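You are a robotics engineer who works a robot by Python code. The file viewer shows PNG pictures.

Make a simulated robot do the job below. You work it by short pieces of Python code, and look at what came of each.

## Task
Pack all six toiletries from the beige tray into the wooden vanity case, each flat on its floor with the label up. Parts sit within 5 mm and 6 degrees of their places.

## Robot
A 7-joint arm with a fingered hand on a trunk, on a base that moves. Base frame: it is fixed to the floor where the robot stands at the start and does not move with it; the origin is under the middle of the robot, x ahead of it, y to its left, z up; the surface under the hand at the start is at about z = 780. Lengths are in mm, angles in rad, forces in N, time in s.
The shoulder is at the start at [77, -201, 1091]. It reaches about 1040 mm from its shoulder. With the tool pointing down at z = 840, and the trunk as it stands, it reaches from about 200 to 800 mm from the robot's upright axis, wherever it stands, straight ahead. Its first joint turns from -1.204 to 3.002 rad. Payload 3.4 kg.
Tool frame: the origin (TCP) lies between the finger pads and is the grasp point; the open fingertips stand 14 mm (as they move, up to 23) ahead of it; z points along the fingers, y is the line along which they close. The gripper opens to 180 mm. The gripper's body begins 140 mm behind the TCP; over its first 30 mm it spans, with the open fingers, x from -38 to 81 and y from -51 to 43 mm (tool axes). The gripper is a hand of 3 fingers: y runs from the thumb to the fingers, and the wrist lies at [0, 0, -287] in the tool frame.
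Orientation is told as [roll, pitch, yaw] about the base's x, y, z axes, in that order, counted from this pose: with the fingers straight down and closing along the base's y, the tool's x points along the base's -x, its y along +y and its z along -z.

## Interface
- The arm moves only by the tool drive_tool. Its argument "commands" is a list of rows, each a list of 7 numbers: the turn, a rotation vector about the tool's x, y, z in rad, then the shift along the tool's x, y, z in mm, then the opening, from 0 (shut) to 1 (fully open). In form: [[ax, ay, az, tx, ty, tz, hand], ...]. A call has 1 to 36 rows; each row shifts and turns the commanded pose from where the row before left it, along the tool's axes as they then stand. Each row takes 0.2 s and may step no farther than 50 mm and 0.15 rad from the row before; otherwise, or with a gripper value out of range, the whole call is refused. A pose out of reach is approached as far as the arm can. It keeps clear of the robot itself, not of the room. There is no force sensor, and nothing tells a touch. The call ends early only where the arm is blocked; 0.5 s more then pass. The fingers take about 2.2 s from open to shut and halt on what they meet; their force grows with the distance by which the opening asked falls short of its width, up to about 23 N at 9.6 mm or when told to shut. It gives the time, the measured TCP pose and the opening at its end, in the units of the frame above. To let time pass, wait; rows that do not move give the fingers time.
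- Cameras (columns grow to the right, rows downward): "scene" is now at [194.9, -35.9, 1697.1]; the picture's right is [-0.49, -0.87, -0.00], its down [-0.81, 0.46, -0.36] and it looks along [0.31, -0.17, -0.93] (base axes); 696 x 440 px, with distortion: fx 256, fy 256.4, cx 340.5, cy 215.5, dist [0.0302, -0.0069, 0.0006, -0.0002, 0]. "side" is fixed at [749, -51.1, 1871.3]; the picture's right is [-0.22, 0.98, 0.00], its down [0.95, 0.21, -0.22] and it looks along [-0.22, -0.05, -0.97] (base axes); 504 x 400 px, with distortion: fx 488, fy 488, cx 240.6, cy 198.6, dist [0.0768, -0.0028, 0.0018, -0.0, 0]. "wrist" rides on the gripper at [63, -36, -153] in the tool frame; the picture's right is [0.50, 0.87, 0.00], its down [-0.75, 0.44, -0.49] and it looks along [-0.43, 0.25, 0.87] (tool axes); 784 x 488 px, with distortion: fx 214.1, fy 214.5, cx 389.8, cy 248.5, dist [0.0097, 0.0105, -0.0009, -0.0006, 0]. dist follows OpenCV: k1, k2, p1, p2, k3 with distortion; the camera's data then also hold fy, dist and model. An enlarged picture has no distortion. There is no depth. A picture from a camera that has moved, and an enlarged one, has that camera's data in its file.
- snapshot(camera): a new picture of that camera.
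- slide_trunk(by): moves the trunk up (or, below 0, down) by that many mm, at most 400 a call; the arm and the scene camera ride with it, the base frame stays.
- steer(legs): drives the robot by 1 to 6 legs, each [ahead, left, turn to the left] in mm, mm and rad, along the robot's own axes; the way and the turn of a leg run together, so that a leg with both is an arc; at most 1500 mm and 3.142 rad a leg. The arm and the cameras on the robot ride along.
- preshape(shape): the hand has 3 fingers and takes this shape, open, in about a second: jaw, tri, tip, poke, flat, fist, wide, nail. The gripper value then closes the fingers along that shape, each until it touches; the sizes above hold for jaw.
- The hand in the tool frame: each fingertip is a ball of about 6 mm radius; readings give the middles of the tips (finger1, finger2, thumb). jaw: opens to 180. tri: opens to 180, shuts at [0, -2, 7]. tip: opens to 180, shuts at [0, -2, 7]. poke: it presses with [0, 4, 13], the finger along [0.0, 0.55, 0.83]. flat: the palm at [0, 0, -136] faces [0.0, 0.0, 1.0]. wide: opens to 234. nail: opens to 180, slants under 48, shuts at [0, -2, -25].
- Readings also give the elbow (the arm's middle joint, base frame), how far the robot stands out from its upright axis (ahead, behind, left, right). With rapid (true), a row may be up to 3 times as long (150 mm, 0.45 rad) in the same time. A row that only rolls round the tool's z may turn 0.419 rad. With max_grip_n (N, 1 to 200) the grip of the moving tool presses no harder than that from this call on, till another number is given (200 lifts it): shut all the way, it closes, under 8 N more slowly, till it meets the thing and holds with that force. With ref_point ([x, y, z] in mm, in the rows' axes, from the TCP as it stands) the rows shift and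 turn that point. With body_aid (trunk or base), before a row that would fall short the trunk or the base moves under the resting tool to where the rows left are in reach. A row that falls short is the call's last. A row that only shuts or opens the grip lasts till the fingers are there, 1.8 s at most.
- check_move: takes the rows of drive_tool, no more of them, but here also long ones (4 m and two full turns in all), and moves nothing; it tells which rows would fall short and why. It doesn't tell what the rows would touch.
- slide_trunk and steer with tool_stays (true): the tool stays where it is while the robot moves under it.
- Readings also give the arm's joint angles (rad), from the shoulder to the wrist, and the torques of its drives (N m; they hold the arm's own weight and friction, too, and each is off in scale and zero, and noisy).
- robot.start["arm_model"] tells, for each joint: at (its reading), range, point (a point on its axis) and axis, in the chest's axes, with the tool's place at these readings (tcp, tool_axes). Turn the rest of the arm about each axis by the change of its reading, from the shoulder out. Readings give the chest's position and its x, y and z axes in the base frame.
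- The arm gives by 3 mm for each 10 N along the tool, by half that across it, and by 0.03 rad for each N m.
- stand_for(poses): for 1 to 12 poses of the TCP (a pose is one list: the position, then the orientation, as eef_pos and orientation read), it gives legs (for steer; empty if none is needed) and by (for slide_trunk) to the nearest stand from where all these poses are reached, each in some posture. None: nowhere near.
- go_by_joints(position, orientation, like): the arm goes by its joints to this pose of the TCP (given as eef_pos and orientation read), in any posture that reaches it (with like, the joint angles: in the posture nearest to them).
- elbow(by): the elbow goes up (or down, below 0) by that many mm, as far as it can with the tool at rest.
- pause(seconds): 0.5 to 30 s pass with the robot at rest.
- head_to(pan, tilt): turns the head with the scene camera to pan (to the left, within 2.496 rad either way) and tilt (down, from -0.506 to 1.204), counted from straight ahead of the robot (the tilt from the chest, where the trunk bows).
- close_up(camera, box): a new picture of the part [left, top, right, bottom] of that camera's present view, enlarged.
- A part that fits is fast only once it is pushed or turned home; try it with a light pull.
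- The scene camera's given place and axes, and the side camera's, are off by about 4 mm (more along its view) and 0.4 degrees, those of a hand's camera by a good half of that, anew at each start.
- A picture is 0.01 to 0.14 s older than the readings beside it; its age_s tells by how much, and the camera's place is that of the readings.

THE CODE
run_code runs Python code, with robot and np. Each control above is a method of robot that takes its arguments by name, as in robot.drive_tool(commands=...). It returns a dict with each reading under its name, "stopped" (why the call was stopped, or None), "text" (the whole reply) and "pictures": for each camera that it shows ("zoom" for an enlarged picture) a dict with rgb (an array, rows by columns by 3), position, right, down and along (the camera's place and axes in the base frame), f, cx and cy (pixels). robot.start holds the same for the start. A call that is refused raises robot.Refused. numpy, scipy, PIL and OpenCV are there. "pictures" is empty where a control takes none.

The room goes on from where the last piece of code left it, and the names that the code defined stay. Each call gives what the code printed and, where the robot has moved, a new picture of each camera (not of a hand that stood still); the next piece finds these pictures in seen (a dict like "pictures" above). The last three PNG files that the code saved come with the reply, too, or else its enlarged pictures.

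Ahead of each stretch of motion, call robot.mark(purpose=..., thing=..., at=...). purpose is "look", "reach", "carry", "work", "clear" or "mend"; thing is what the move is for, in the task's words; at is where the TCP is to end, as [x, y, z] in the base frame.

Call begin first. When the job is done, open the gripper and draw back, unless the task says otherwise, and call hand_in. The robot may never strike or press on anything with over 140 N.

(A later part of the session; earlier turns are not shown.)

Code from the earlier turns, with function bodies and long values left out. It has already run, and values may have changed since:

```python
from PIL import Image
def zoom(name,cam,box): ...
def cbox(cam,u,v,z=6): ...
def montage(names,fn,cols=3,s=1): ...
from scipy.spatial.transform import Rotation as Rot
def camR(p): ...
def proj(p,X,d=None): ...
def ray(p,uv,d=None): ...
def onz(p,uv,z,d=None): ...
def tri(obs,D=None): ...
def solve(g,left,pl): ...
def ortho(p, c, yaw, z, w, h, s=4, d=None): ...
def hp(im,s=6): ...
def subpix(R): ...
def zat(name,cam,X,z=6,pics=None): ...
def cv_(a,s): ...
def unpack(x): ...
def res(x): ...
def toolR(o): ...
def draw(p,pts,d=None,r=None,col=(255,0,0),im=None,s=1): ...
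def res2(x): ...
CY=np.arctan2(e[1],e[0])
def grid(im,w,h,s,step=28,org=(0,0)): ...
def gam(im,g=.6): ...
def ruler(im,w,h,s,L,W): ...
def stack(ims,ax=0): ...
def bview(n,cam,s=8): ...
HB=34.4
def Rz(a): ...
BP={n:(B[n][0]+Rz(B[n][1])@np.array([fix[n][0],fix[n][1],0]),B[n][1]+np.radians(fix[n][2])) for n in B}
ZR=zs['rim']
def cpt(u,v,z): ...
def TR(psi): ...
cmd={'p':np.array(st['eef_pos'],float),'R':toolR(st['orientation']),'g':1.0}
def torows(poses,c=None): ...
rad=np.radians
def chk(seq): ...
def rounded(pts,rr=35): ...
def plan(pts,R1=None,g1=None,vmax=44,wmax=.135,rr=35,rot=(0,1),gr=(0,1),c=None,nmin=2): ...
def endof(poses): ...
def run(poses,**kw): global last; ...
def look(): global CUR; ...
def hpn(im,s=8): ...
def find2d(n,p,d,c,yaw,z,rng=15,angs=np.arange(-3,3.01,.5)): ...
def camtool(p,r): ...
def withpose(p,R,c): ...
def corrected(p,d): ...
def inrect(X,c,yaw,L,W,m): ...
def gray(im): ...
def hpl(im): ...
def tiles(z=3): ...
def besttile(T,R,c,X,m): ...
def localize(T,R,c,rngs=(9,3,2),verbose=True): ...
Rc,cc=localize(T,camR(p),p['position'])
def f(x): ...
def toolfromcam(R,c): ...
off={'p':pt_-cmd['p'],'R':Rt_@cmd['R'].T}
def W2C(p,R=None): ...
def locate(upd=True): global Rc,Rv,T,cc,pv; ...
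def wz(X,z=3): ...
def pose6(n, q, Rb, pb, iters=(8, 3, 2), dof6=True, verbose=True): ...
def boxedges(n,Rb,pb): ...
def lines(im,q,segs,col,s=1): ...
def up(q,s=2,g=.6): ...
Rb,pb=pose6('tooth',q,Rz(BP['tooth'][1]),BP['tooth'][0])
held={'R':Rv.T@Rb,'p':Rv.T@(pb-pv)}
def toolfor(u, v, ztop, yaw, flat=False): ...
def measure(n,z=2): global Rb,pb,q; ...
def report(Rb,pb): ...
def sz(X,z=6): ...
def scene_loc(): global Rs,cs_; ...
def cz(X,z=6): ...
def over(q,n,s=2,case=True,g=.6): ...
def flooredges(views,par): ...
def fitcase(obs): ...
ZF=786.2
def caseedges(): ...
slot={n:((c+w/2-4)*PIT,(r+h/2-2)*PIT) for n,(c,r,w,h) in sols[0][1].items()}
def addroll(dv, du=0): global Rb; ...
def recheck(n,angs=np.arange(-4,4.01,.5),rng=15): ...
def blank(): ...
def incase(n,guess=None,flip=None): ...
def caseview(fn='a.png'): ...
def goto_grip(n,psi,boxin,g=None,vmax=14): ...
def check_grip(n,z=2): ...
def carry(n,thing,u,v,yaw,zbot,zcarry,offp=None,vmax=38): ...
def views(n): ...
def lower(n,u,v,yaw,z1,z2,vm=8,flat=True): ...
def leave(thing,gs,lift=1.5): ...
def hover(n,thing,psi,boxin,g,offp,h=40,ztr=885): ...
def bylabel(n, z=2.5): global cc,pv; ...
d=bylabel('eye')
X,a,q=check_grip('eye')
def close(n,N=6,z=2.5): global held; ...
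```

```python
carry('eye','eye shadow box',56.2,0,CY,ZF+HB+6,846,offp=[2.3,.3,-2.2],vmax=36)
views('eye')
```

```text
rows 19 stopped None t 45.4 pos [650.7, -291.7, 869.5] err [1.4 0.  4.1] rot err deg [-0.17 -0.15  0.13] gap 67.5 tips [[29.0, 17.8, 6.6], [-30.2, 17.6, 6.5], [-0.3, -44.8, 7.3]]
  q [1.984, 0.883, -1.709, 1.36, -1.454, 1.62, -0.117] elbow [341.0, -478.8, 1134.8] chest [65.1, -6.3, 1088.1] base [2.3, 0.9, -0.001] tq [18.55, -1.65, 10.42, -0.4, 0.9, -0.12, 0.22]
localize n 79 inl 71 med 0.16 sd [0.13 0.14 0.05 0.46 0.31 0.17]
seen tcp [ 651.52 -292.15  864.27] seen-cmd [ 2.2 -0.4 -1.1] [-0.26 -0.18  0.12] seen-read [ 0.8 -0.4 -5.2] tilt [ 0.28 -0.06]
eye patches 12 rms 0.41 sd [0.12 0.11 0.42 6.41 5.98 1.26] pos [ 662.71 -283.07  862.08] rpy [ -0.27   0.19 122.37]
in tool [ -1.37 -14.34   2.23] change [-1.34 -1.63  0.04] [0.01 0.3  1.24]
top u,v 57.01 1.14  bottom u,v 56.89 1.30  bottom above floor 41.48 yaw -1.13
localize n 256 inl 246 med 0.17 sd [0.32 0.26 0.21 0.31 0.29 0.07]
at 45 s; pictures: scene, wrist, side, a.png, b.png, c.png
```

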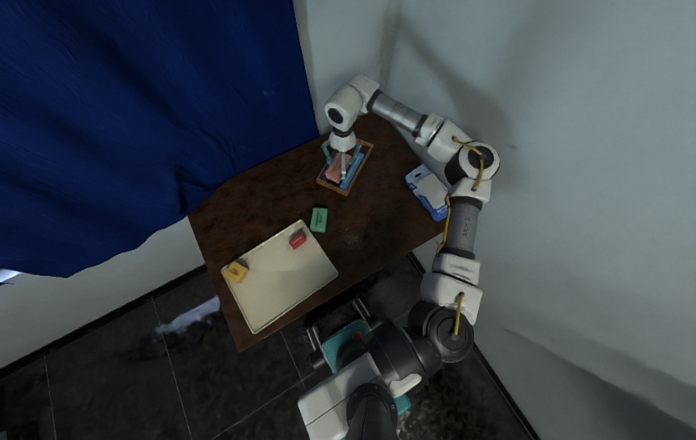

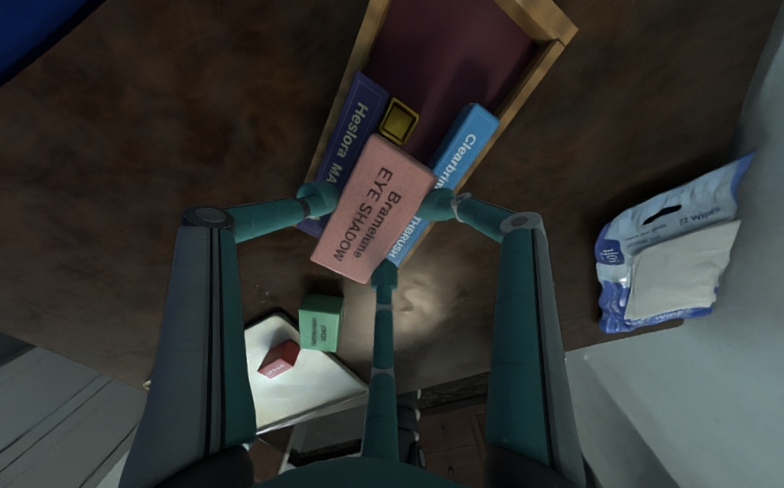

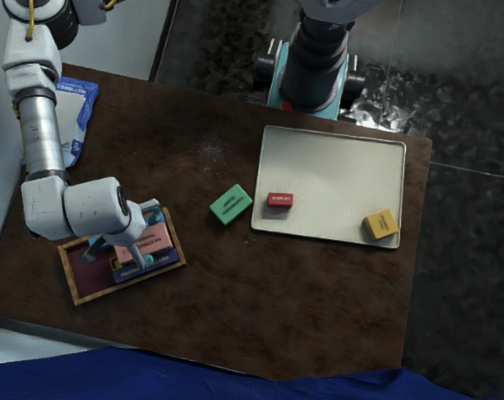

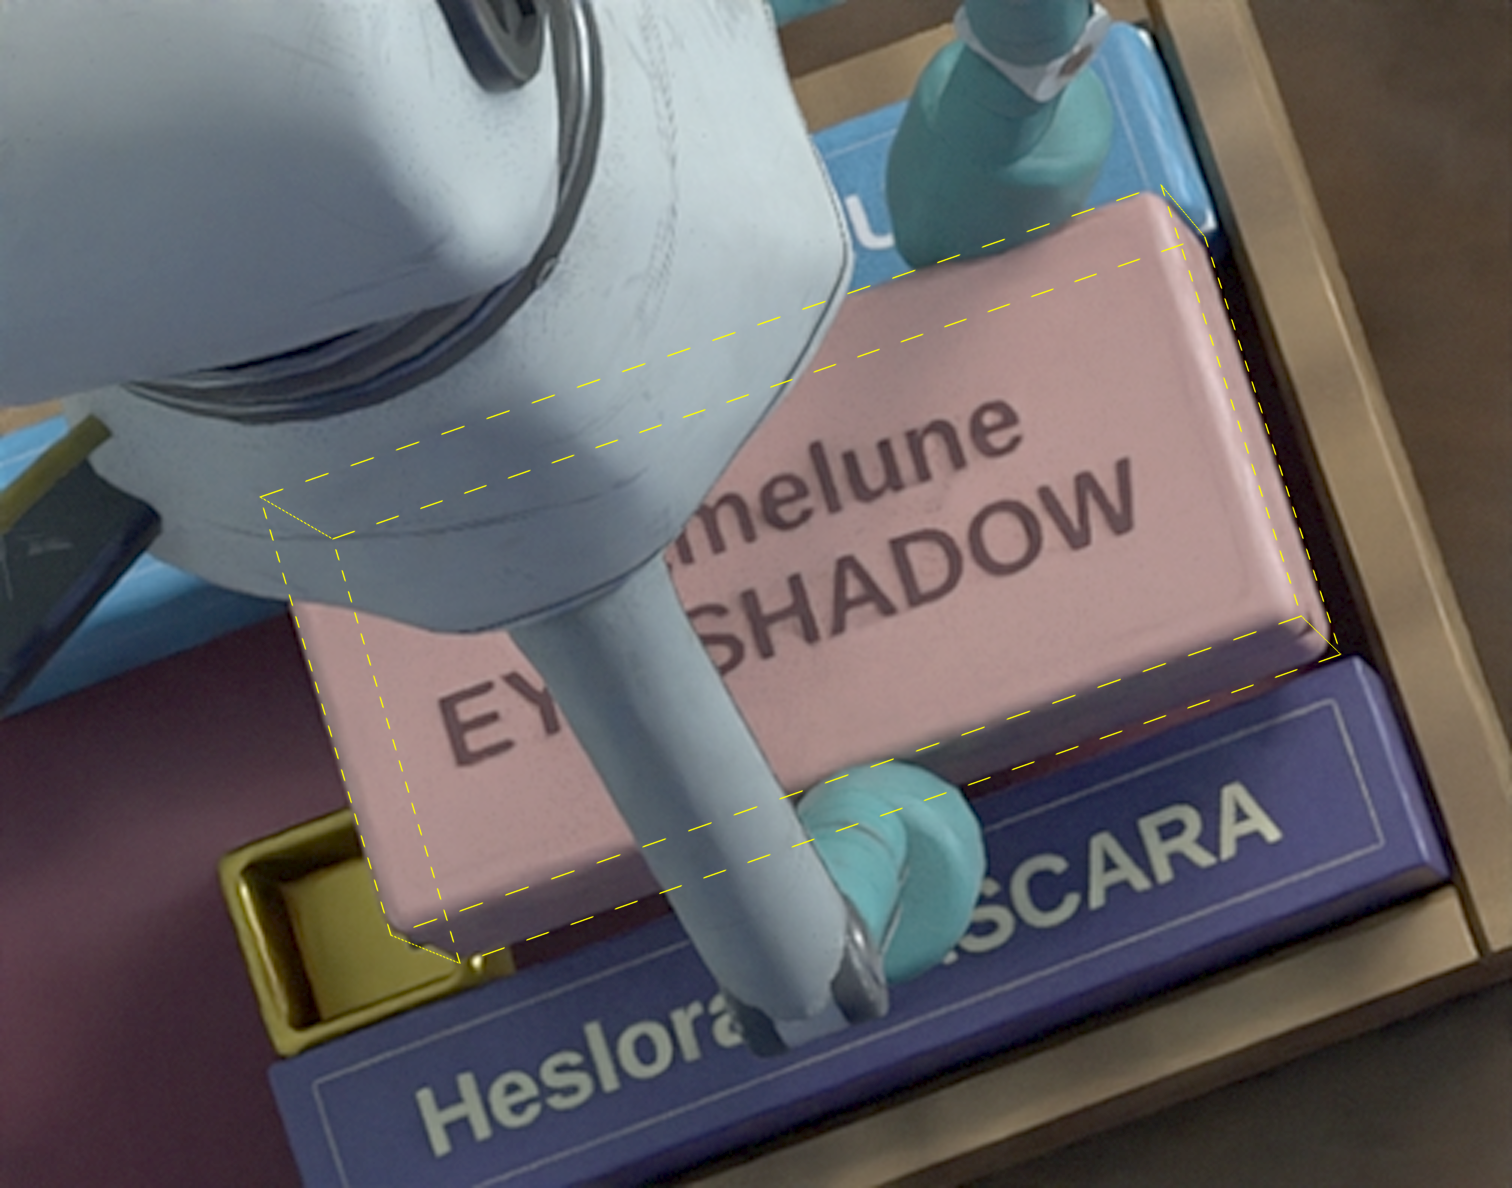

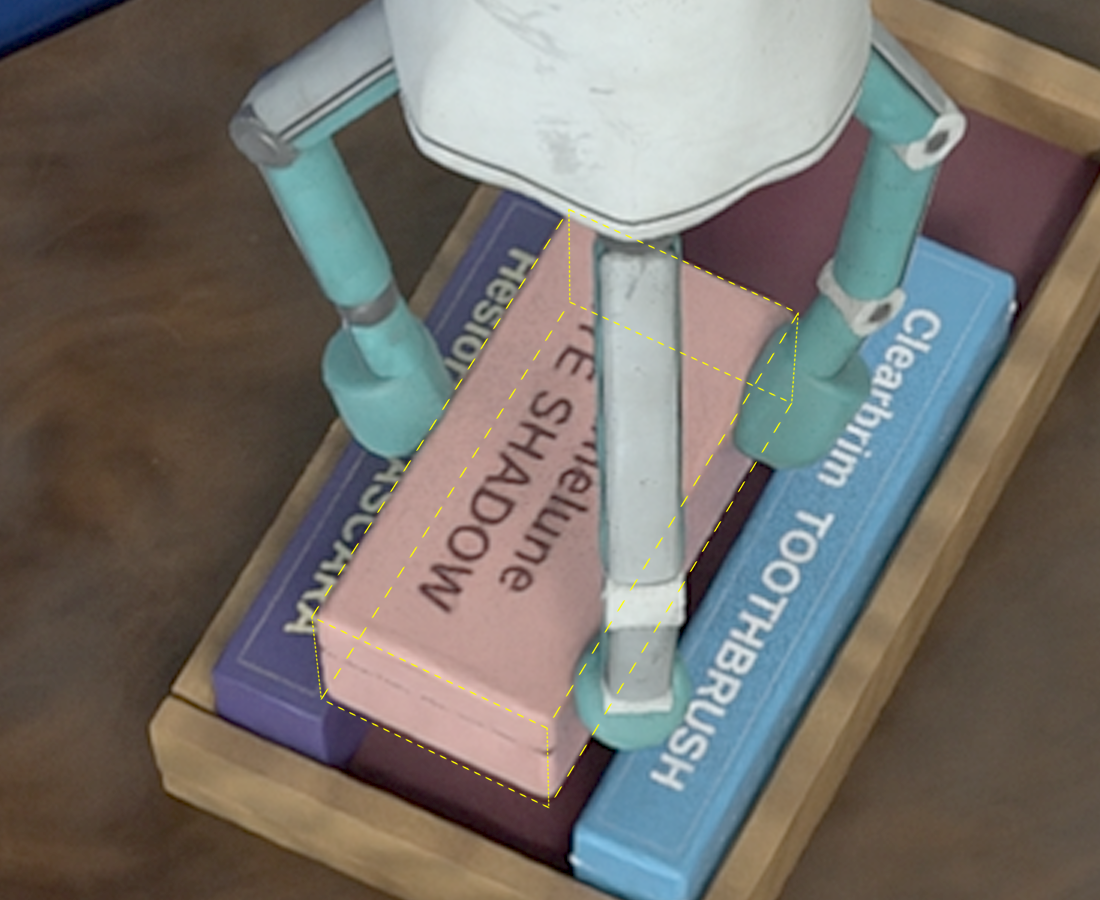

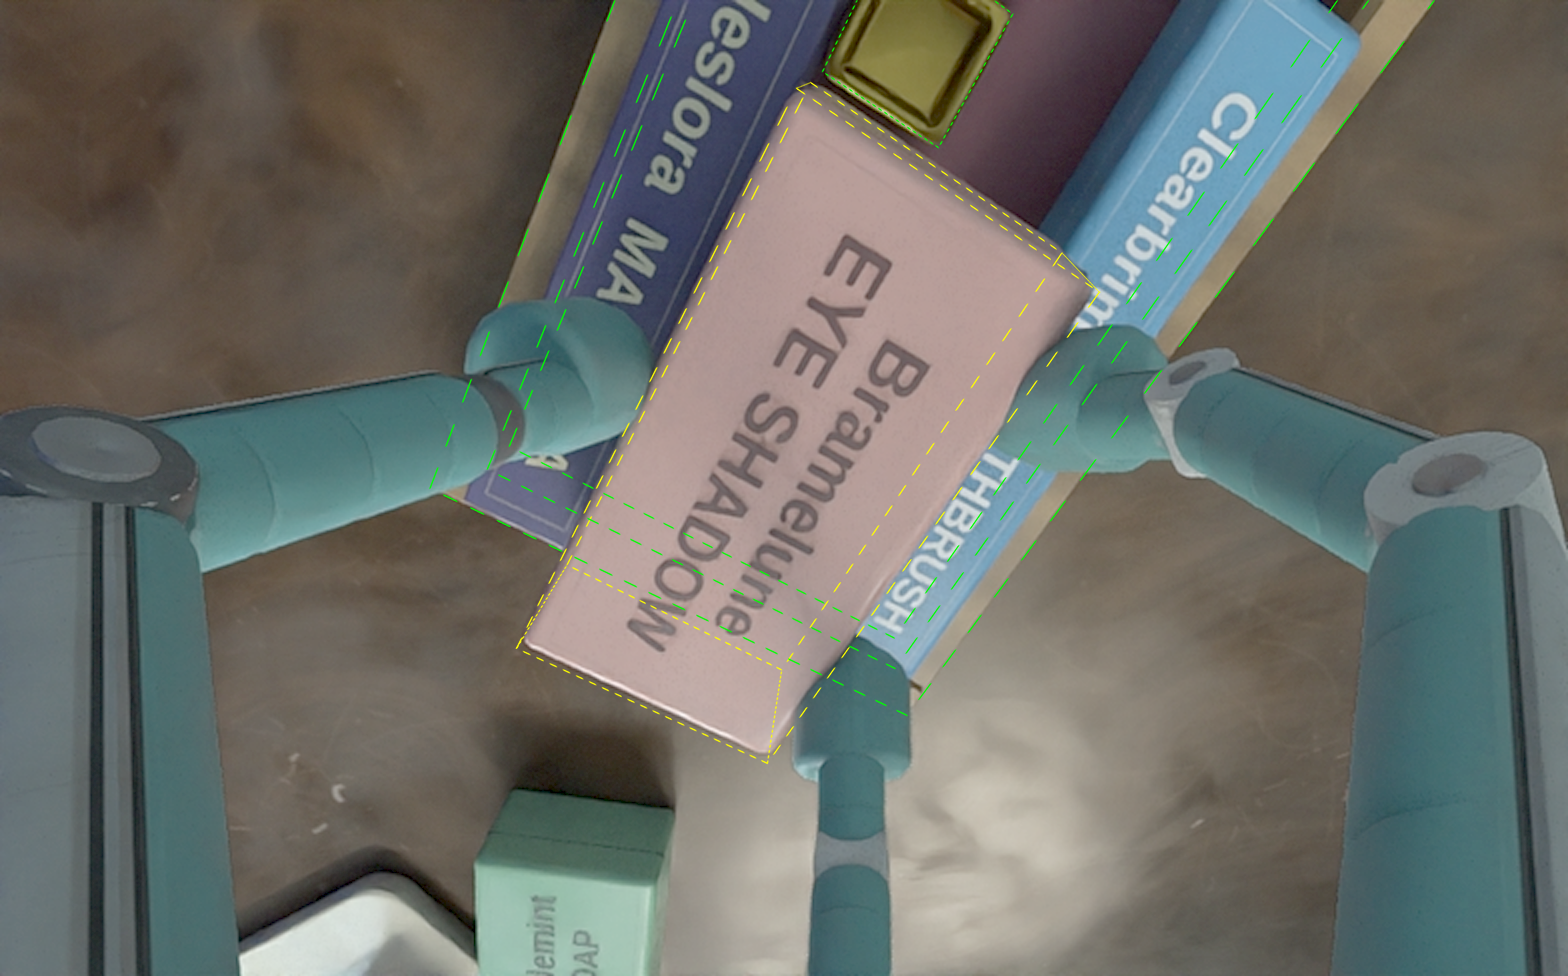

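```python
lower('eye',56.3,0.0,CY+rad(.15),ZF+HB+4,ZR+7,flat=False)
views('eye')
```

```text
rows 4 stopped None t 46.8 pos [649.3, -292.1, 850.6] err [0.3 1.1 1.5] rot err deg [-0.04 -0.1   0.06] gap 67.5 tips [[29.0, 17.8, 6.6], [-30.2, 17.6, 6.5], [-0.3, -44.8, 7.3]]
  q [1.957, 0.888, -1.71, 1.363, -1.459, 1.597, -0.14] elbow [345.3, -478.2, 1129.8] chest [65.1, -6.3, 1088.2] base [2.3, 0.9, -0.001] tq [18.08, -1.97, 10.19, 0.07, 0.87, -0.03, 0.28]
localize n 68 inl 64 med 0.16 sd [0.12 0.15 0.05 0.43 0.35 0.18]
seen tcp [ 650.46 -292.97  847.09] seen-cmd [ 1.5  0.2 -2. ] [-0.05 -0.05 -0.02] seen-read [ 1.2 -0.9 -3.5] tilt [-0.13  0.2 ]
eye patches 12 rms 0.48 sd [0.11 0.1  0.37 6.24 5.26 1.17] pos [ 661.41 -283.64  844.77] rpy [-2.0000e-02 -2.7000e-01  1.2346e+02]
in tool [ -1.41 -14.32   2.33] change [-0.04  0.02  0.09] [-0.04 -0.02  0.06]
top u,v 57.26 -0.25  bottom u,v 57.42 -0.23  bottom above floor 24.17 yaw -0.04
localize n 256 inl 246 med 0.16 sd [0.32 0.26 0.2  0.31 0.29 0.07]
at 47 s; pictures: scene, wrist, side, a.png, b.png, c.png
```

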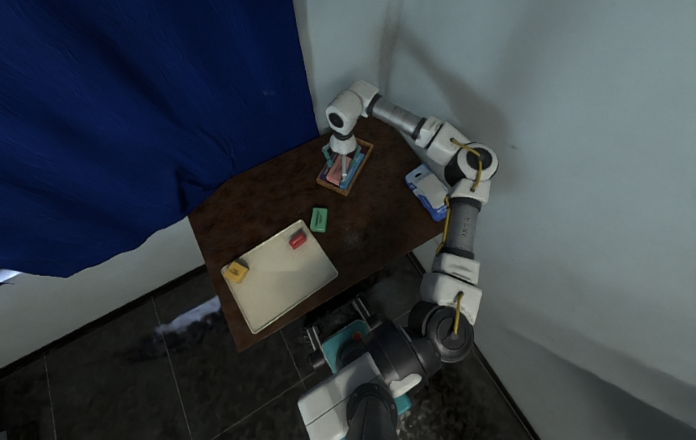

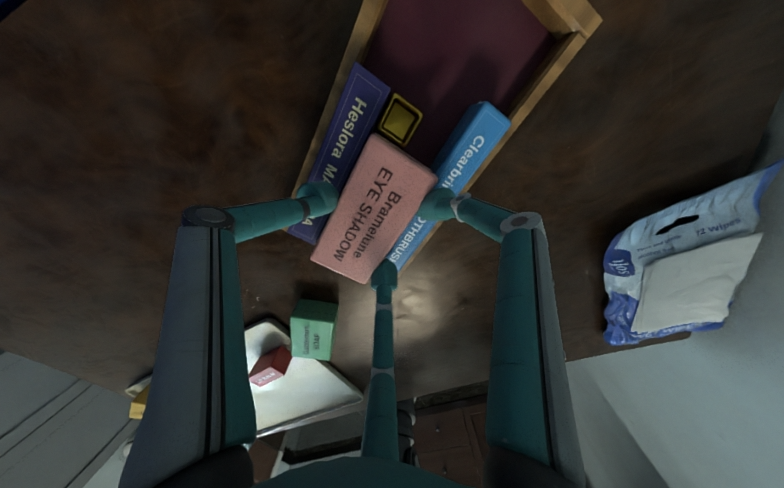

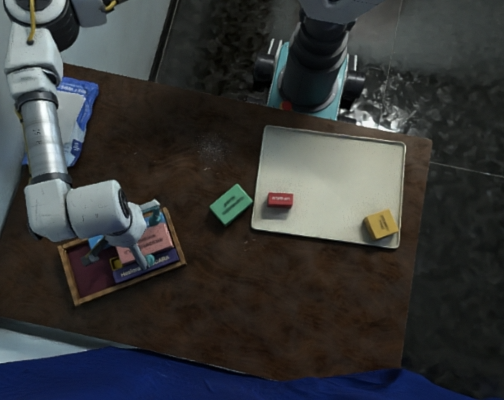

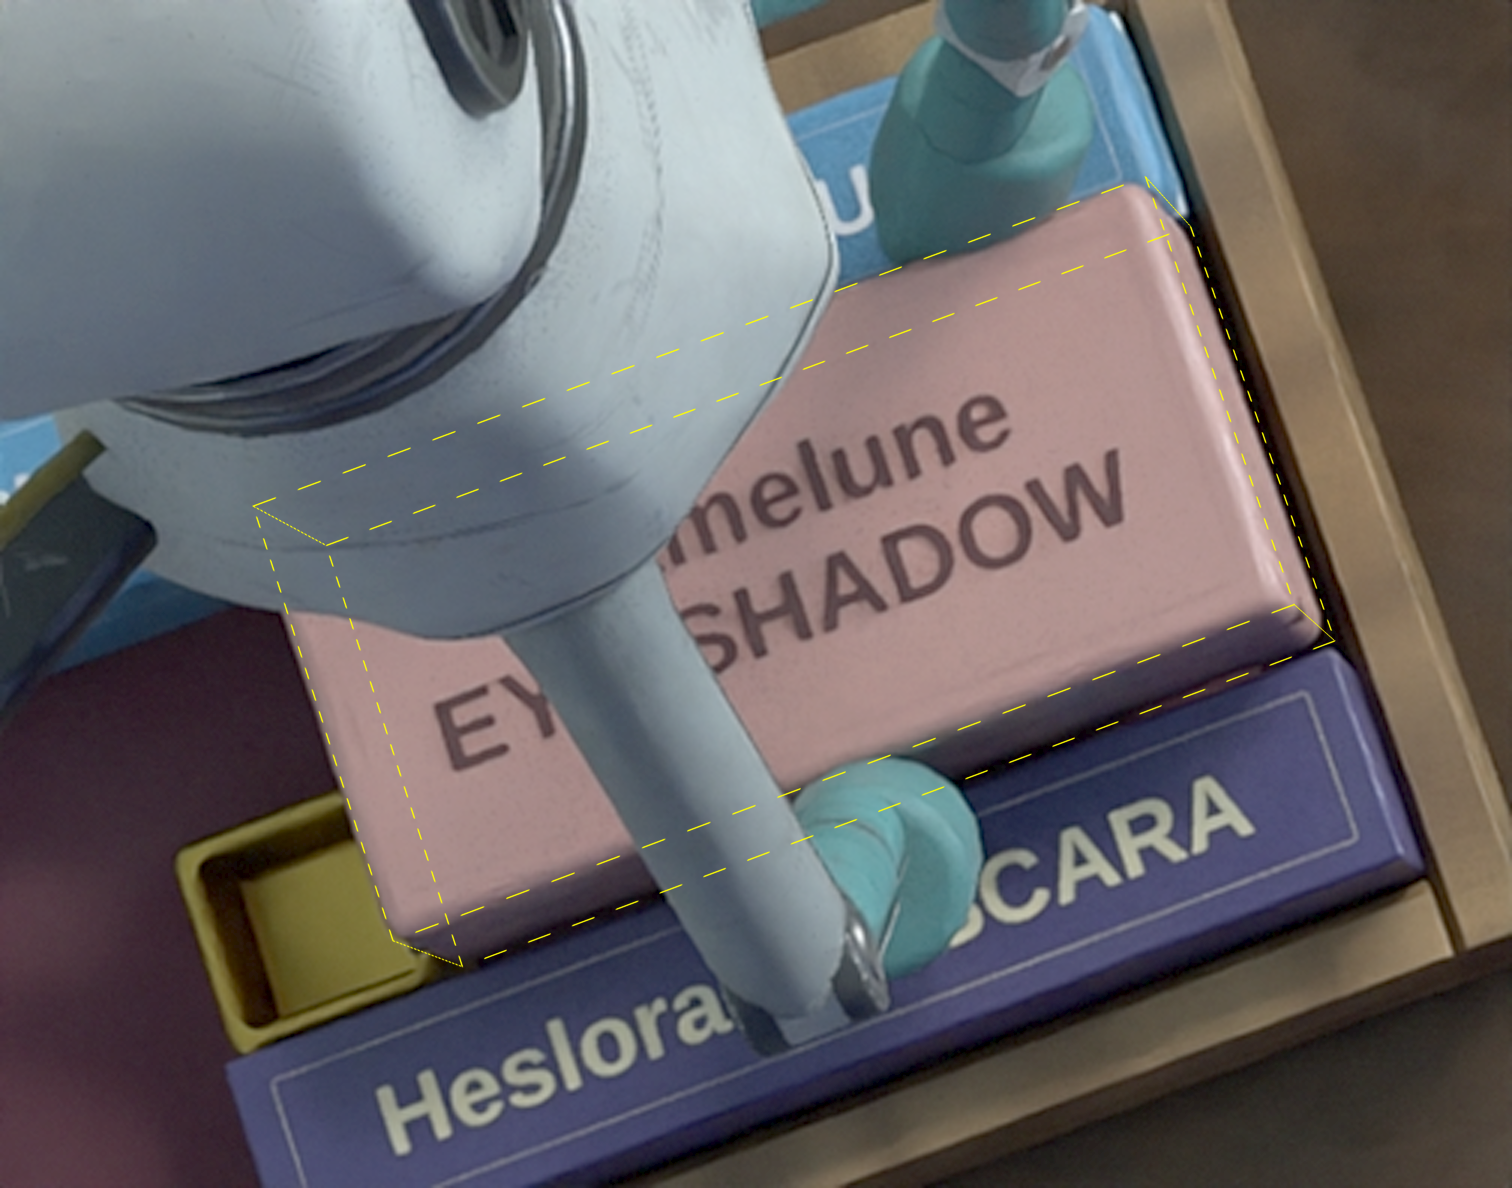

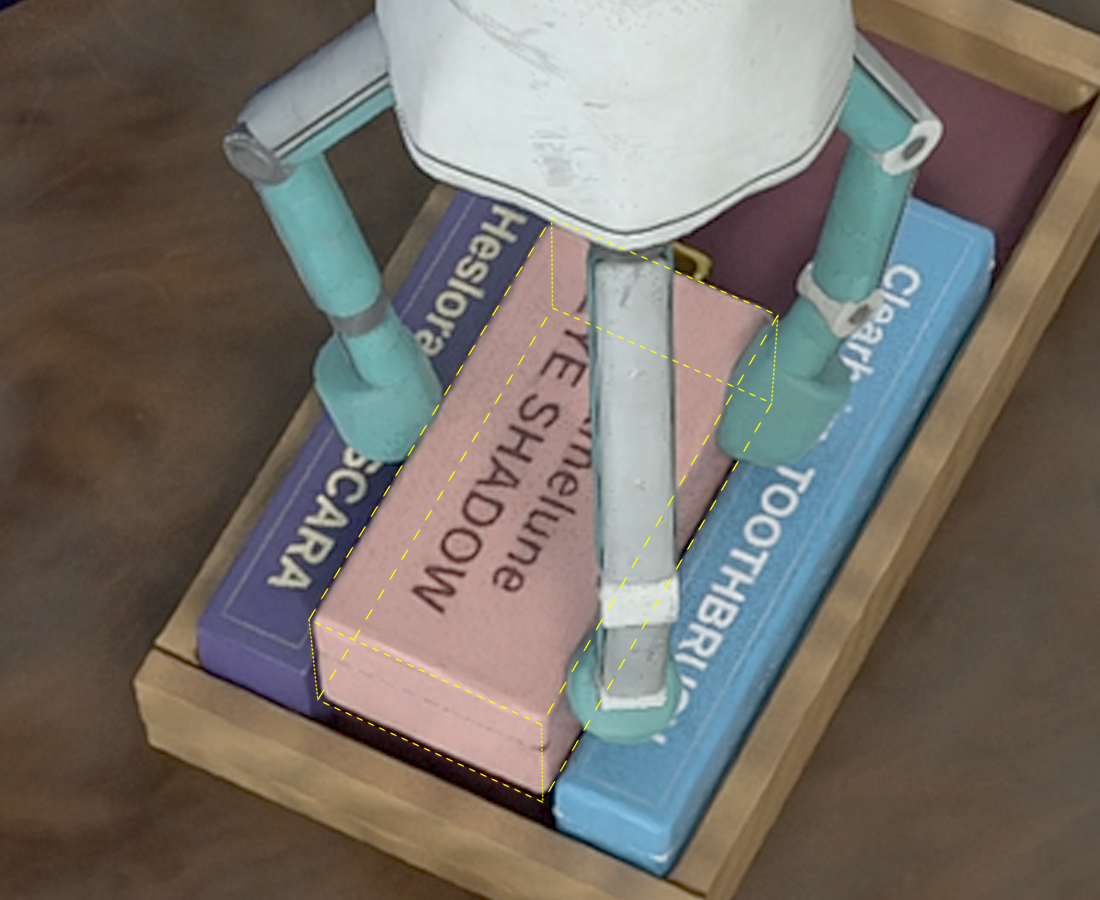

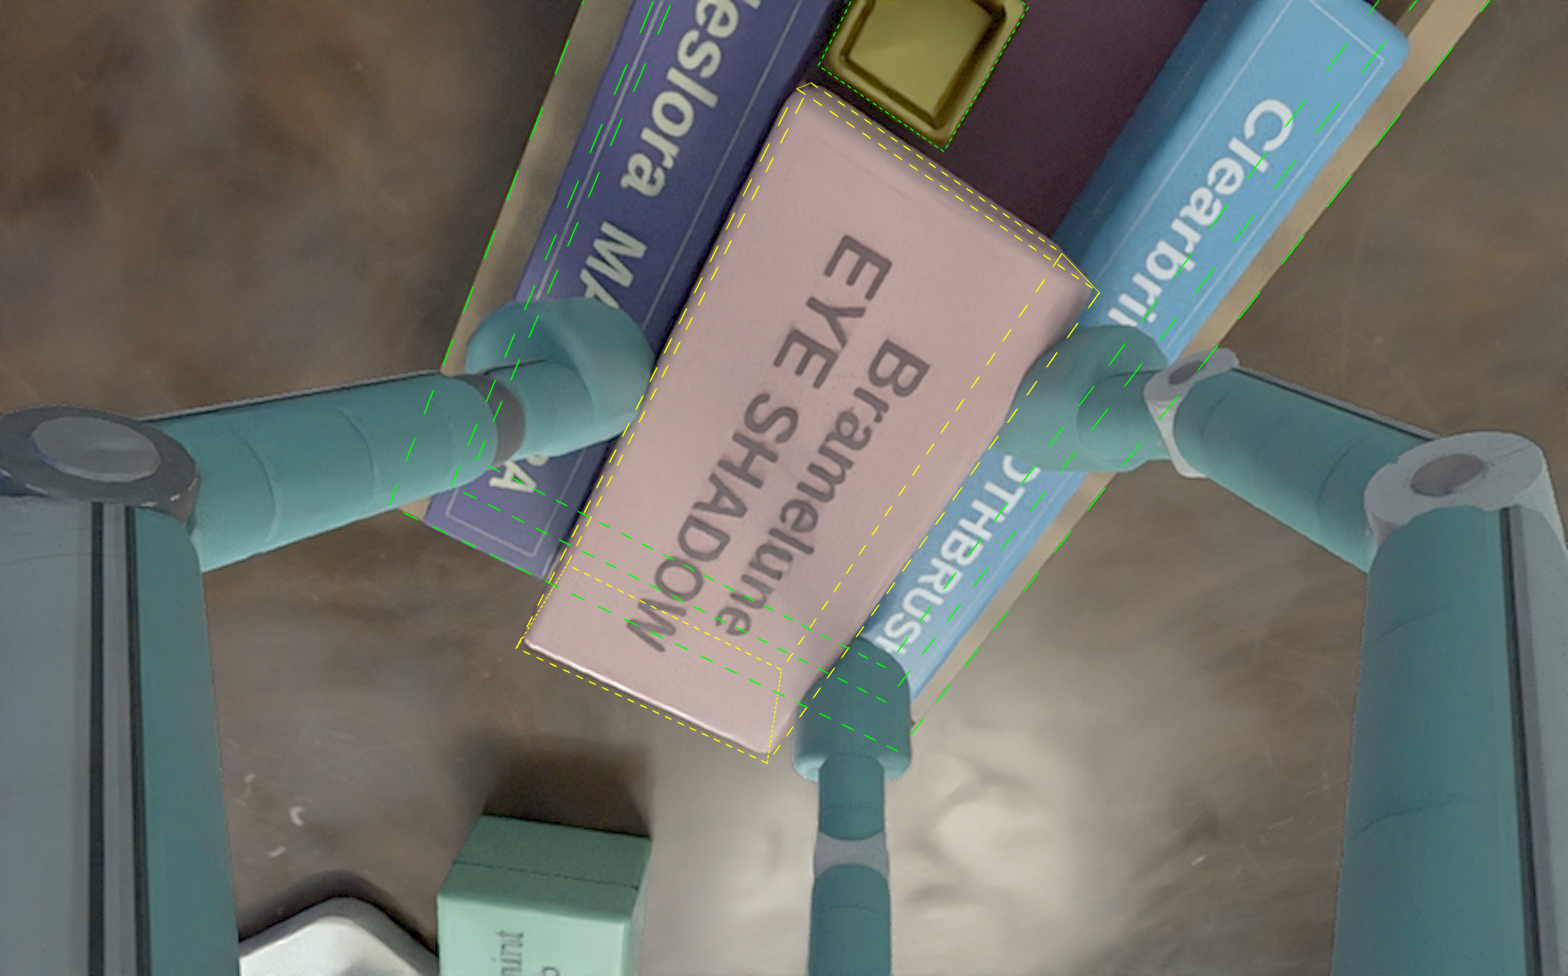

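```python
ZREL=ZF+HB+15.7
p2,R2=toolfor(56.9,0.0,ZREL-held['p'][2],CY+rad(.1),flat=False)
r=run(plan([p2],R2,None,vmax=5)); locate(); measure('eye')
qs=sz(pb); Image.fromarray(over(qs,'eye',2,False)).save('a.png')
```

```text
rows 4 stopped None t 47.8 pos [650.2, -293.5, 842.1] err [ 0.8 -0.1  3.8] rot err deg [ 0.09 -0.16 -0.2 ] gap 67.5 tips [[29.0, 17.8, 6.6], [-30.2, 17.6, 6.5], [-0.3, -44.8, 7.3]]
  q [1.943, 0.89, -1.712, 1.368, -1.471, 1.578, -0.136] elbow [340.2, -477.8, 1125.1] chest [65.1, -6.4, 1088.1] base [2.3, 0.9, -0.001] tq [18.4, -1.48, 10.45, -0.28, 0.9, -0.14, 0.14]
localize n 61 inl 56 med 0.16 sd [0.13 0.15 0.05 0.47 0.34 0.19]
seen tcp [ 651.7  -293.3   836.82] seen-cmd [ 2.3  0.1 -1.5] [-0.09 -0.22 -0.15] seen-read [ 1.5  0.2 -5.3] tilt [ 0.17 -0.04]
eye patches 12 rms 0.41 sd [0.11 0.09 0.37 6.23 5.22 1.18] pos [ 662.66 -283.97  834.51] rpy [-1.5000e-01  1.1000e-01  1.2348e+02]
in tool [ -1.41 -14.32   2.34] change [-0.   -0.    0.01] [ 0.01  0.01 -0.02]
top u,v 56.29 0.61  bottom u,v 56.22 0.69  bottom above floor 13.91 yaw -0.02
at 48 s; pictures: scene, wrist, side, a.png
```

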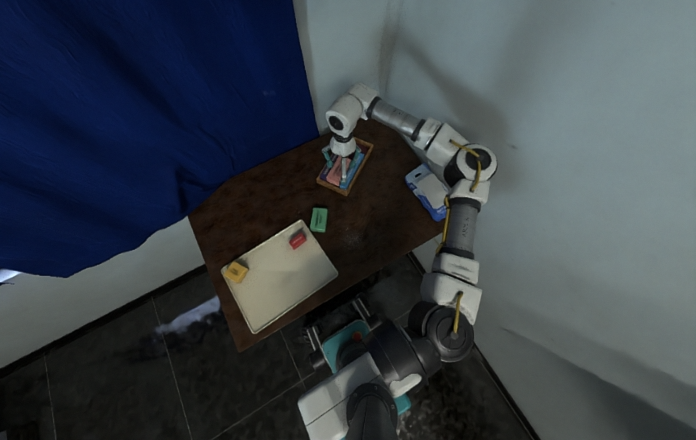

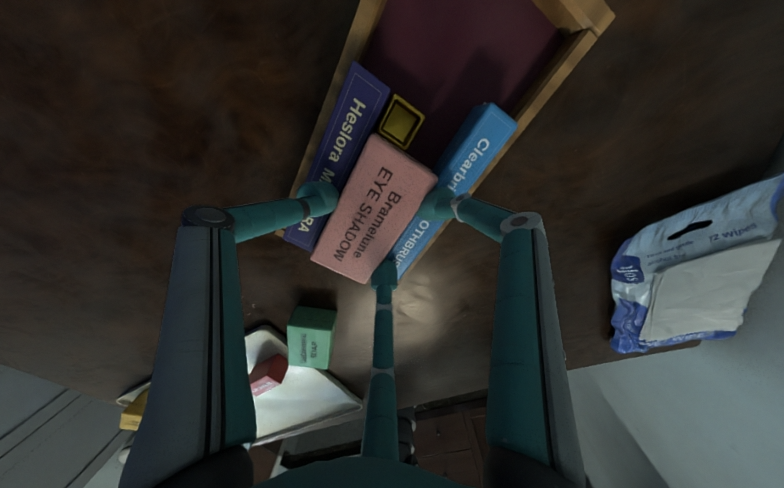

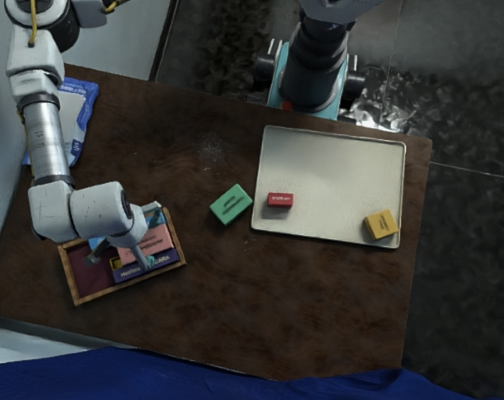

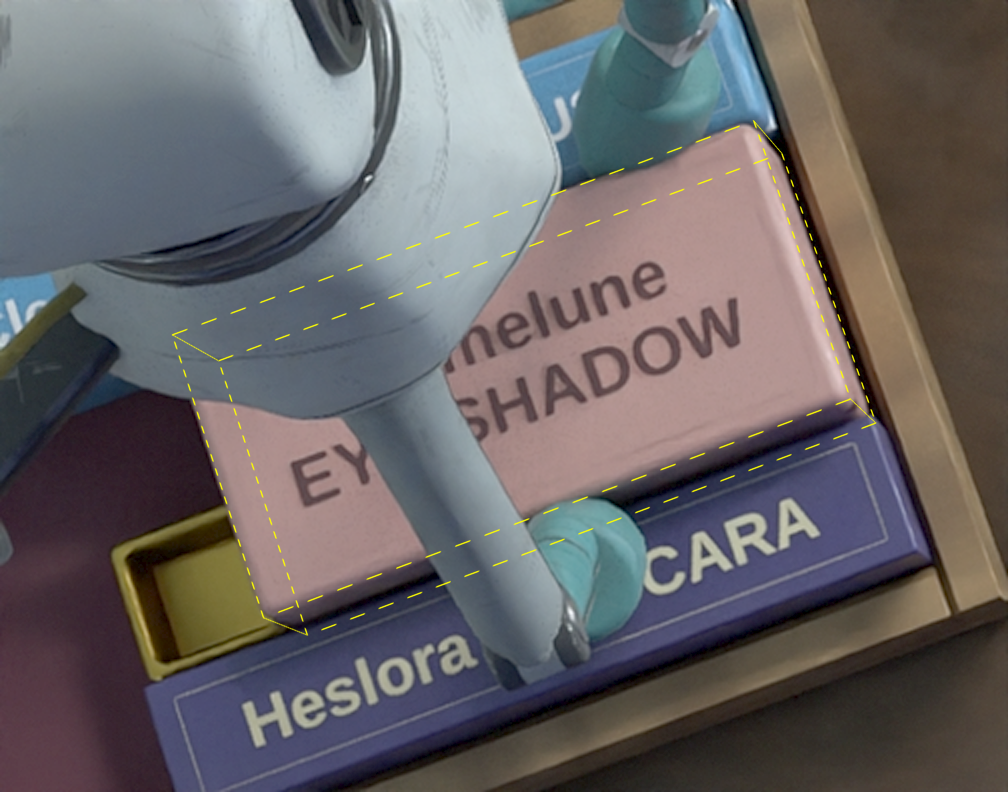

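```python
leave('eye shadow box',[.38,.42,.46],lift=1.0)
locate()
q=wz(cpt(56.3,0,ZF+HB),2.2); Rb,pb=pose6('eye',q,Rz(CY),cpt(56.3,0,ZF+HB)); report(Rb,pb)
Image.fromarray(over(q,'eye',2,False,.6)).save('a.png')
X,a,mx=recheck('soap')
print(chk([(cpt(*slot['eye'],880),123.5),((501,210,880),32.7),((501,210,817),32.7),((501,210,880),32.7),(cpt(*slot['pow'],880),-56.5),(cpt(*slot['pow'],824),-56.5)]))
```

```text
rows 3 stopped None t 49.2 pos [650.4, -293.0, 841.3] err [1.  0.4 2. ] rot err deg [ 0.09 -0.16 -0.2 ] gap 82.4 tips [[40.9, 23.9, 7.4], [-40.4, 22.9, 7.0], [-0.3, -48.2, 7.2]]
  q [1.943, 0.89, -1.712, 1.367, -1.471, 1.578, -0.138] elbow [340.2, -477.8, 1125.1] chest [65.0, -6.3, 1088.2] base [2.3, 0.9, -0.001] tq [18.26, -1.09, 9.87, -0.84, 0.95, 0.09, 0.12]
localize n 56 inl 51 med 0.17 sd [0.13 0.16 0.06 0.47 0.39 0.19]
seen tcp [ 652.02 -294.08  836.5 ] seen-cmd [ 2.6 -0.7 -2.8] [-0.03 -0.25 -0.18] seen-read [ 1.6 -1.1 -4.8] tilt [0.2  0.02]
eye patches 12 rms 0.16 sd [0.11 0.09 0.39 7.6  5.65 1.46] pos [ 661.16 -285.98  820.13] rpy [ -0.34  -0.17 123.76]
top u,v 55.44 -1.76  bottom u,v 55.54 -1.55  bottom above floor -0.47 yaw 0.26
recheck soap 0.98 [-0. -0.  0.] 0.01
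every row is in reach
fingertips at the last pose, as now bent (base frame): [[715.0, -370.0, 820.0], [759.0, -439.0, 820.0], [677.0, -444.0, 820.0]]
at 49 s; pictures: scene, wrist, side, a.png
```

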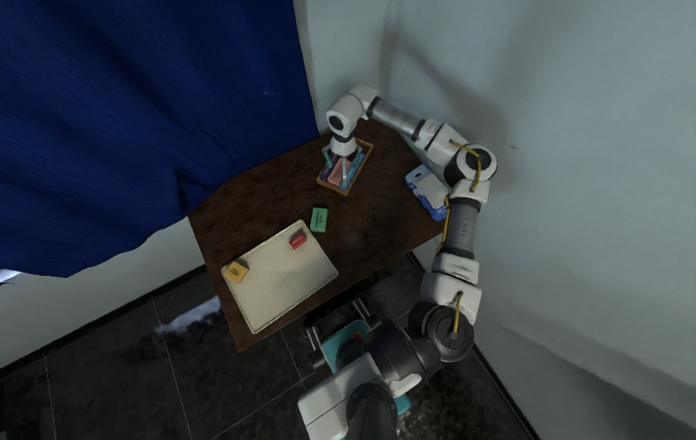

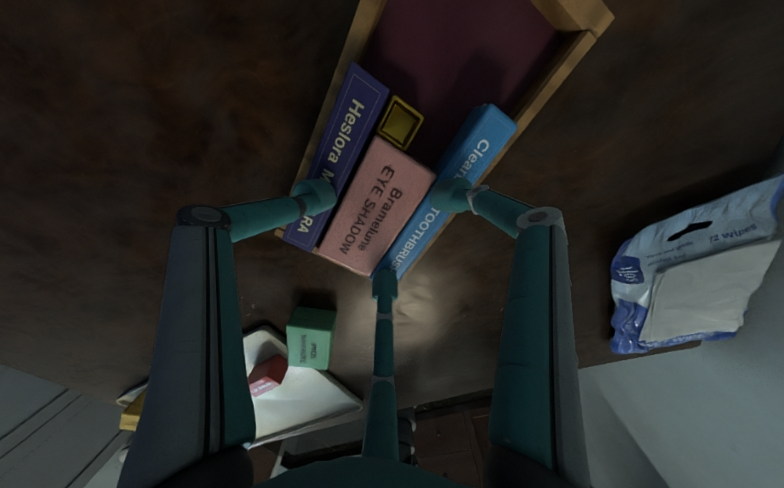

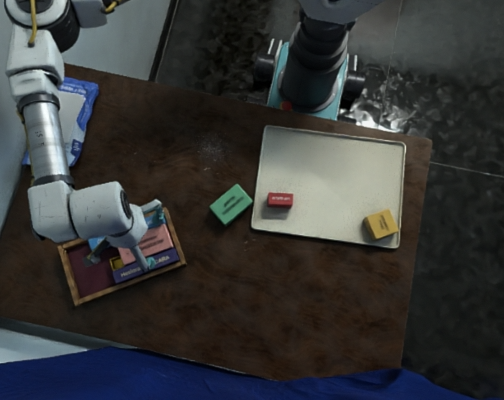

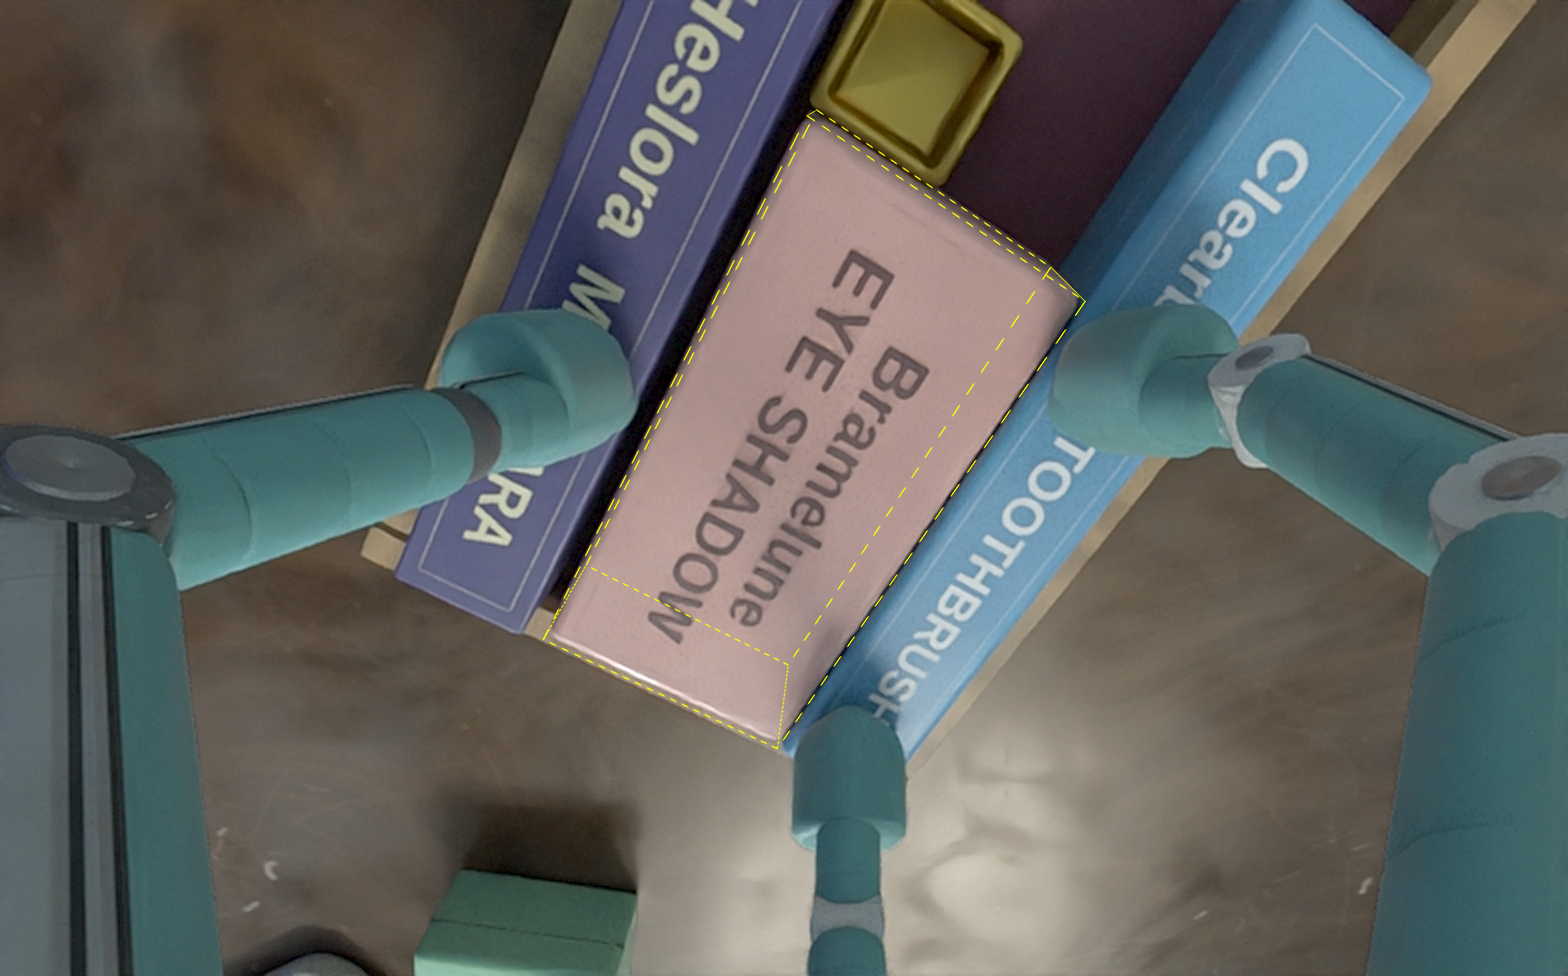

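```python
X,a,q=hover('soap','soap',BP['soap'][1],(0,-13,1.7),.60,[1.8,1.6,-2.8],ztr=878)
bylabel('soap')
for n in ['tooth','masc','eye']: incase(n)
caseview()
```

```text
rows 9 stopped None t 51.6 pos [523.1, -134.8, 854.7] err [1.8 1.5 1.8] rot err deg [-0.25 -0.19 -0.04] gap 106.7 tips [[51.5, 29.6, 6.8], [-52.0, 30.3, 7.2], [-0.1, -59.7, 6.9]]
  q [1.99, 0.796, -1.689, 1.841, -1.426, 1.567, 0.103] elbow [366.2, -454.8, 1142.0] chest [65.6, -4.3, 1086.6] base [2.3, 0.9, -0.001] tq [16.27, -1.29, 10.18, -1.05, 0.79, -0.09, 0.16]
localize n 91 inl 87 med 0.13 sd [0.1  0.11 0.06 0.33 0.28 0.17]
seen tcp [ 523.43 -134.12  850.54] seen-cmd [ 2.1  2.2 -2.4] [-0.38 -0.27  0.02] seen-read [ 0.3  0.7 -4.2] tilt [ 0.22 -0.23]
moved [0.16 0.06 0.  ] match 0.93 in tool [ -0.06 -12.53  42.08] yaw in tool -0.04
soap patches 10 rms 0.12 sd [0.13 0.05 0.42 8.45 6.66 1.78] pos [ 530.85 -124.13  808.06] rpy [ -0.24   0.2  143.51]
label anchor [-0.02 -0.1   0.38] box in tool [ -0.2  -12.48  42.47] yaw in tool -0.02
in case tooth match 0.97 u,v 28.83 -43.04  off nominal 0.68 -0.81 yaw 0.32
in case masc match 0.98 u,v 43.47 42.93  off nominal 1.25 0.71 yaw 0.30
in case eye match 0.96 u,v 55.40 -1.91  off nominal -0.90 -1.91 yaw 0.36
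at 52 s; pictures: scene, wrist, side, a.png
```

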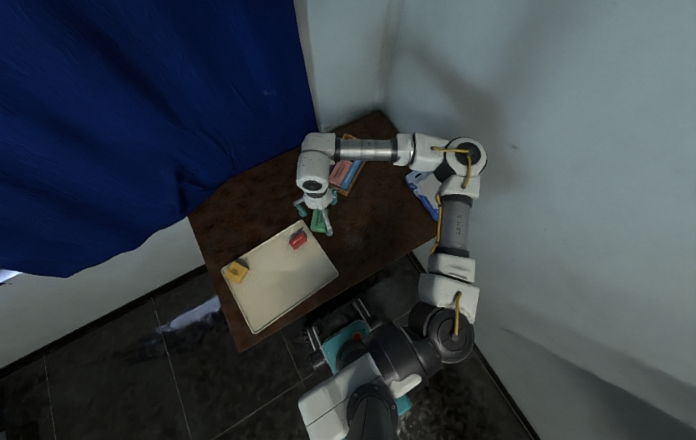

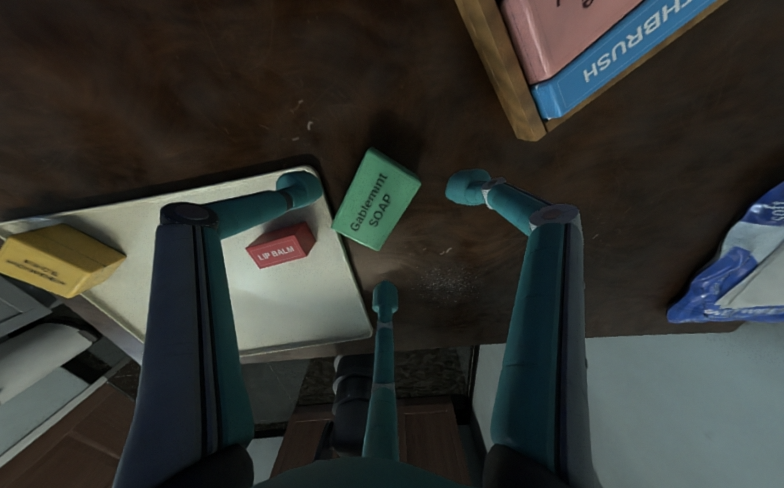

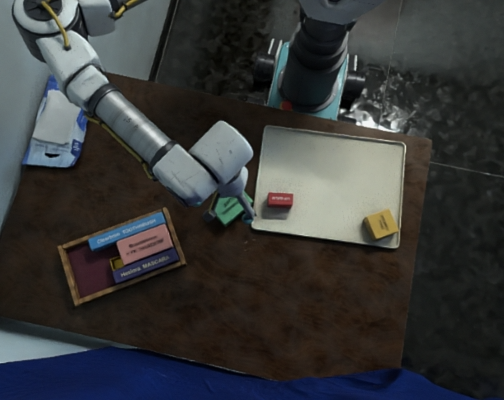

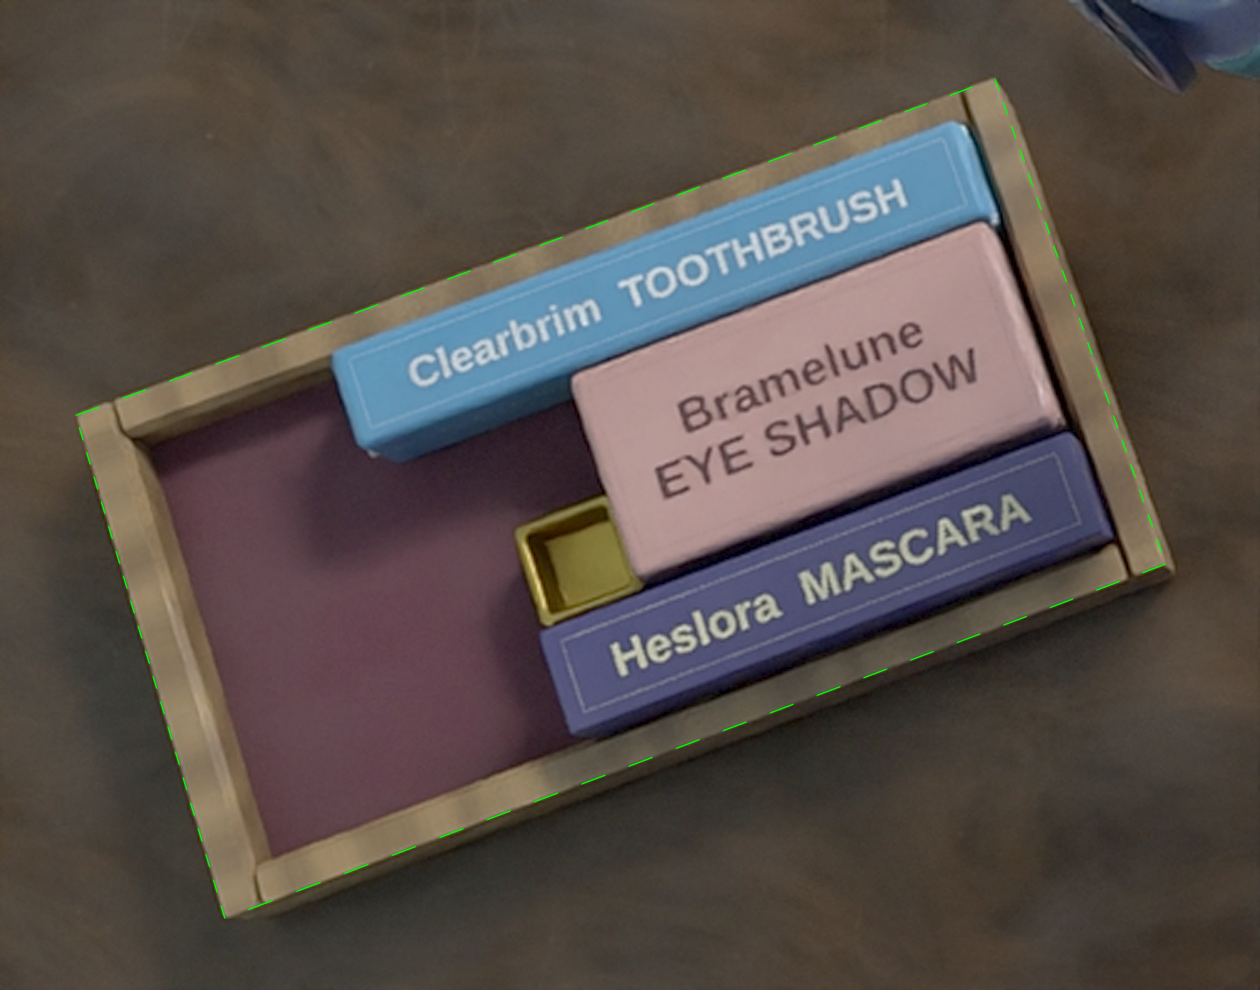

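```python
goto_grip('soap',BP['soap'][1],(0,-13.2,1.1))
X,a,q=check_grip('soap'); bylabel('soap'); blank()
```

```text
rows 6 stopped None t 53.1 pos [522.0, -136.6, 813.4] err [1.1 0.3 1.8] rot err deg [-0.15  0.14 -0.01] gap 106.7 tips [[51.5, 29.6, 6.8], [-52.0, 30.3, 7.2], [-0.1, -59.7, 6.9]]
  q [1.923, 0.805, -1.712, 1.852, -1.478, 1.513, 0.101] elbow [368.6, -458.1, 1120.7] chest [65.6, -4.4, 1086.6] base [2.3, 0.9, -0.001] tq [16.05, -0.88, 10.05, -0.03, 0.76, -0.06, 0.11]
localize n 47 inl 40 med 0.15 sd [0.13 0.15 0.07 0.51 0.44 0.25]
seen tcp [ 522.18 -136.    809.46] seen-cmd [ 1.3  0.9 -2.1] [-0.32 -0.01  0.05] seen-read [ 0.2  0.6 -3.9] tilt [-0.26  0.05]
moved [0.19 0.13 0.  ] match 0.93 in tool [  0.04 -14.83   0.99] yaw in tool -0.06
soap patches 9 rms 0.05 sd [0.14 0.06 0.37 6.96 6.13 1.89] pos [ 530.86 -124.05  808.02] rpy [ 1.0000e-02 -1.0000e-02  1.4356e+02]
label anchor [-0.03 -0.18  0.42] box in tool [ -0.11 -14.77   1.42] yaw in tool 0.03
at 53 s; pictures: scene, wrist, side
```

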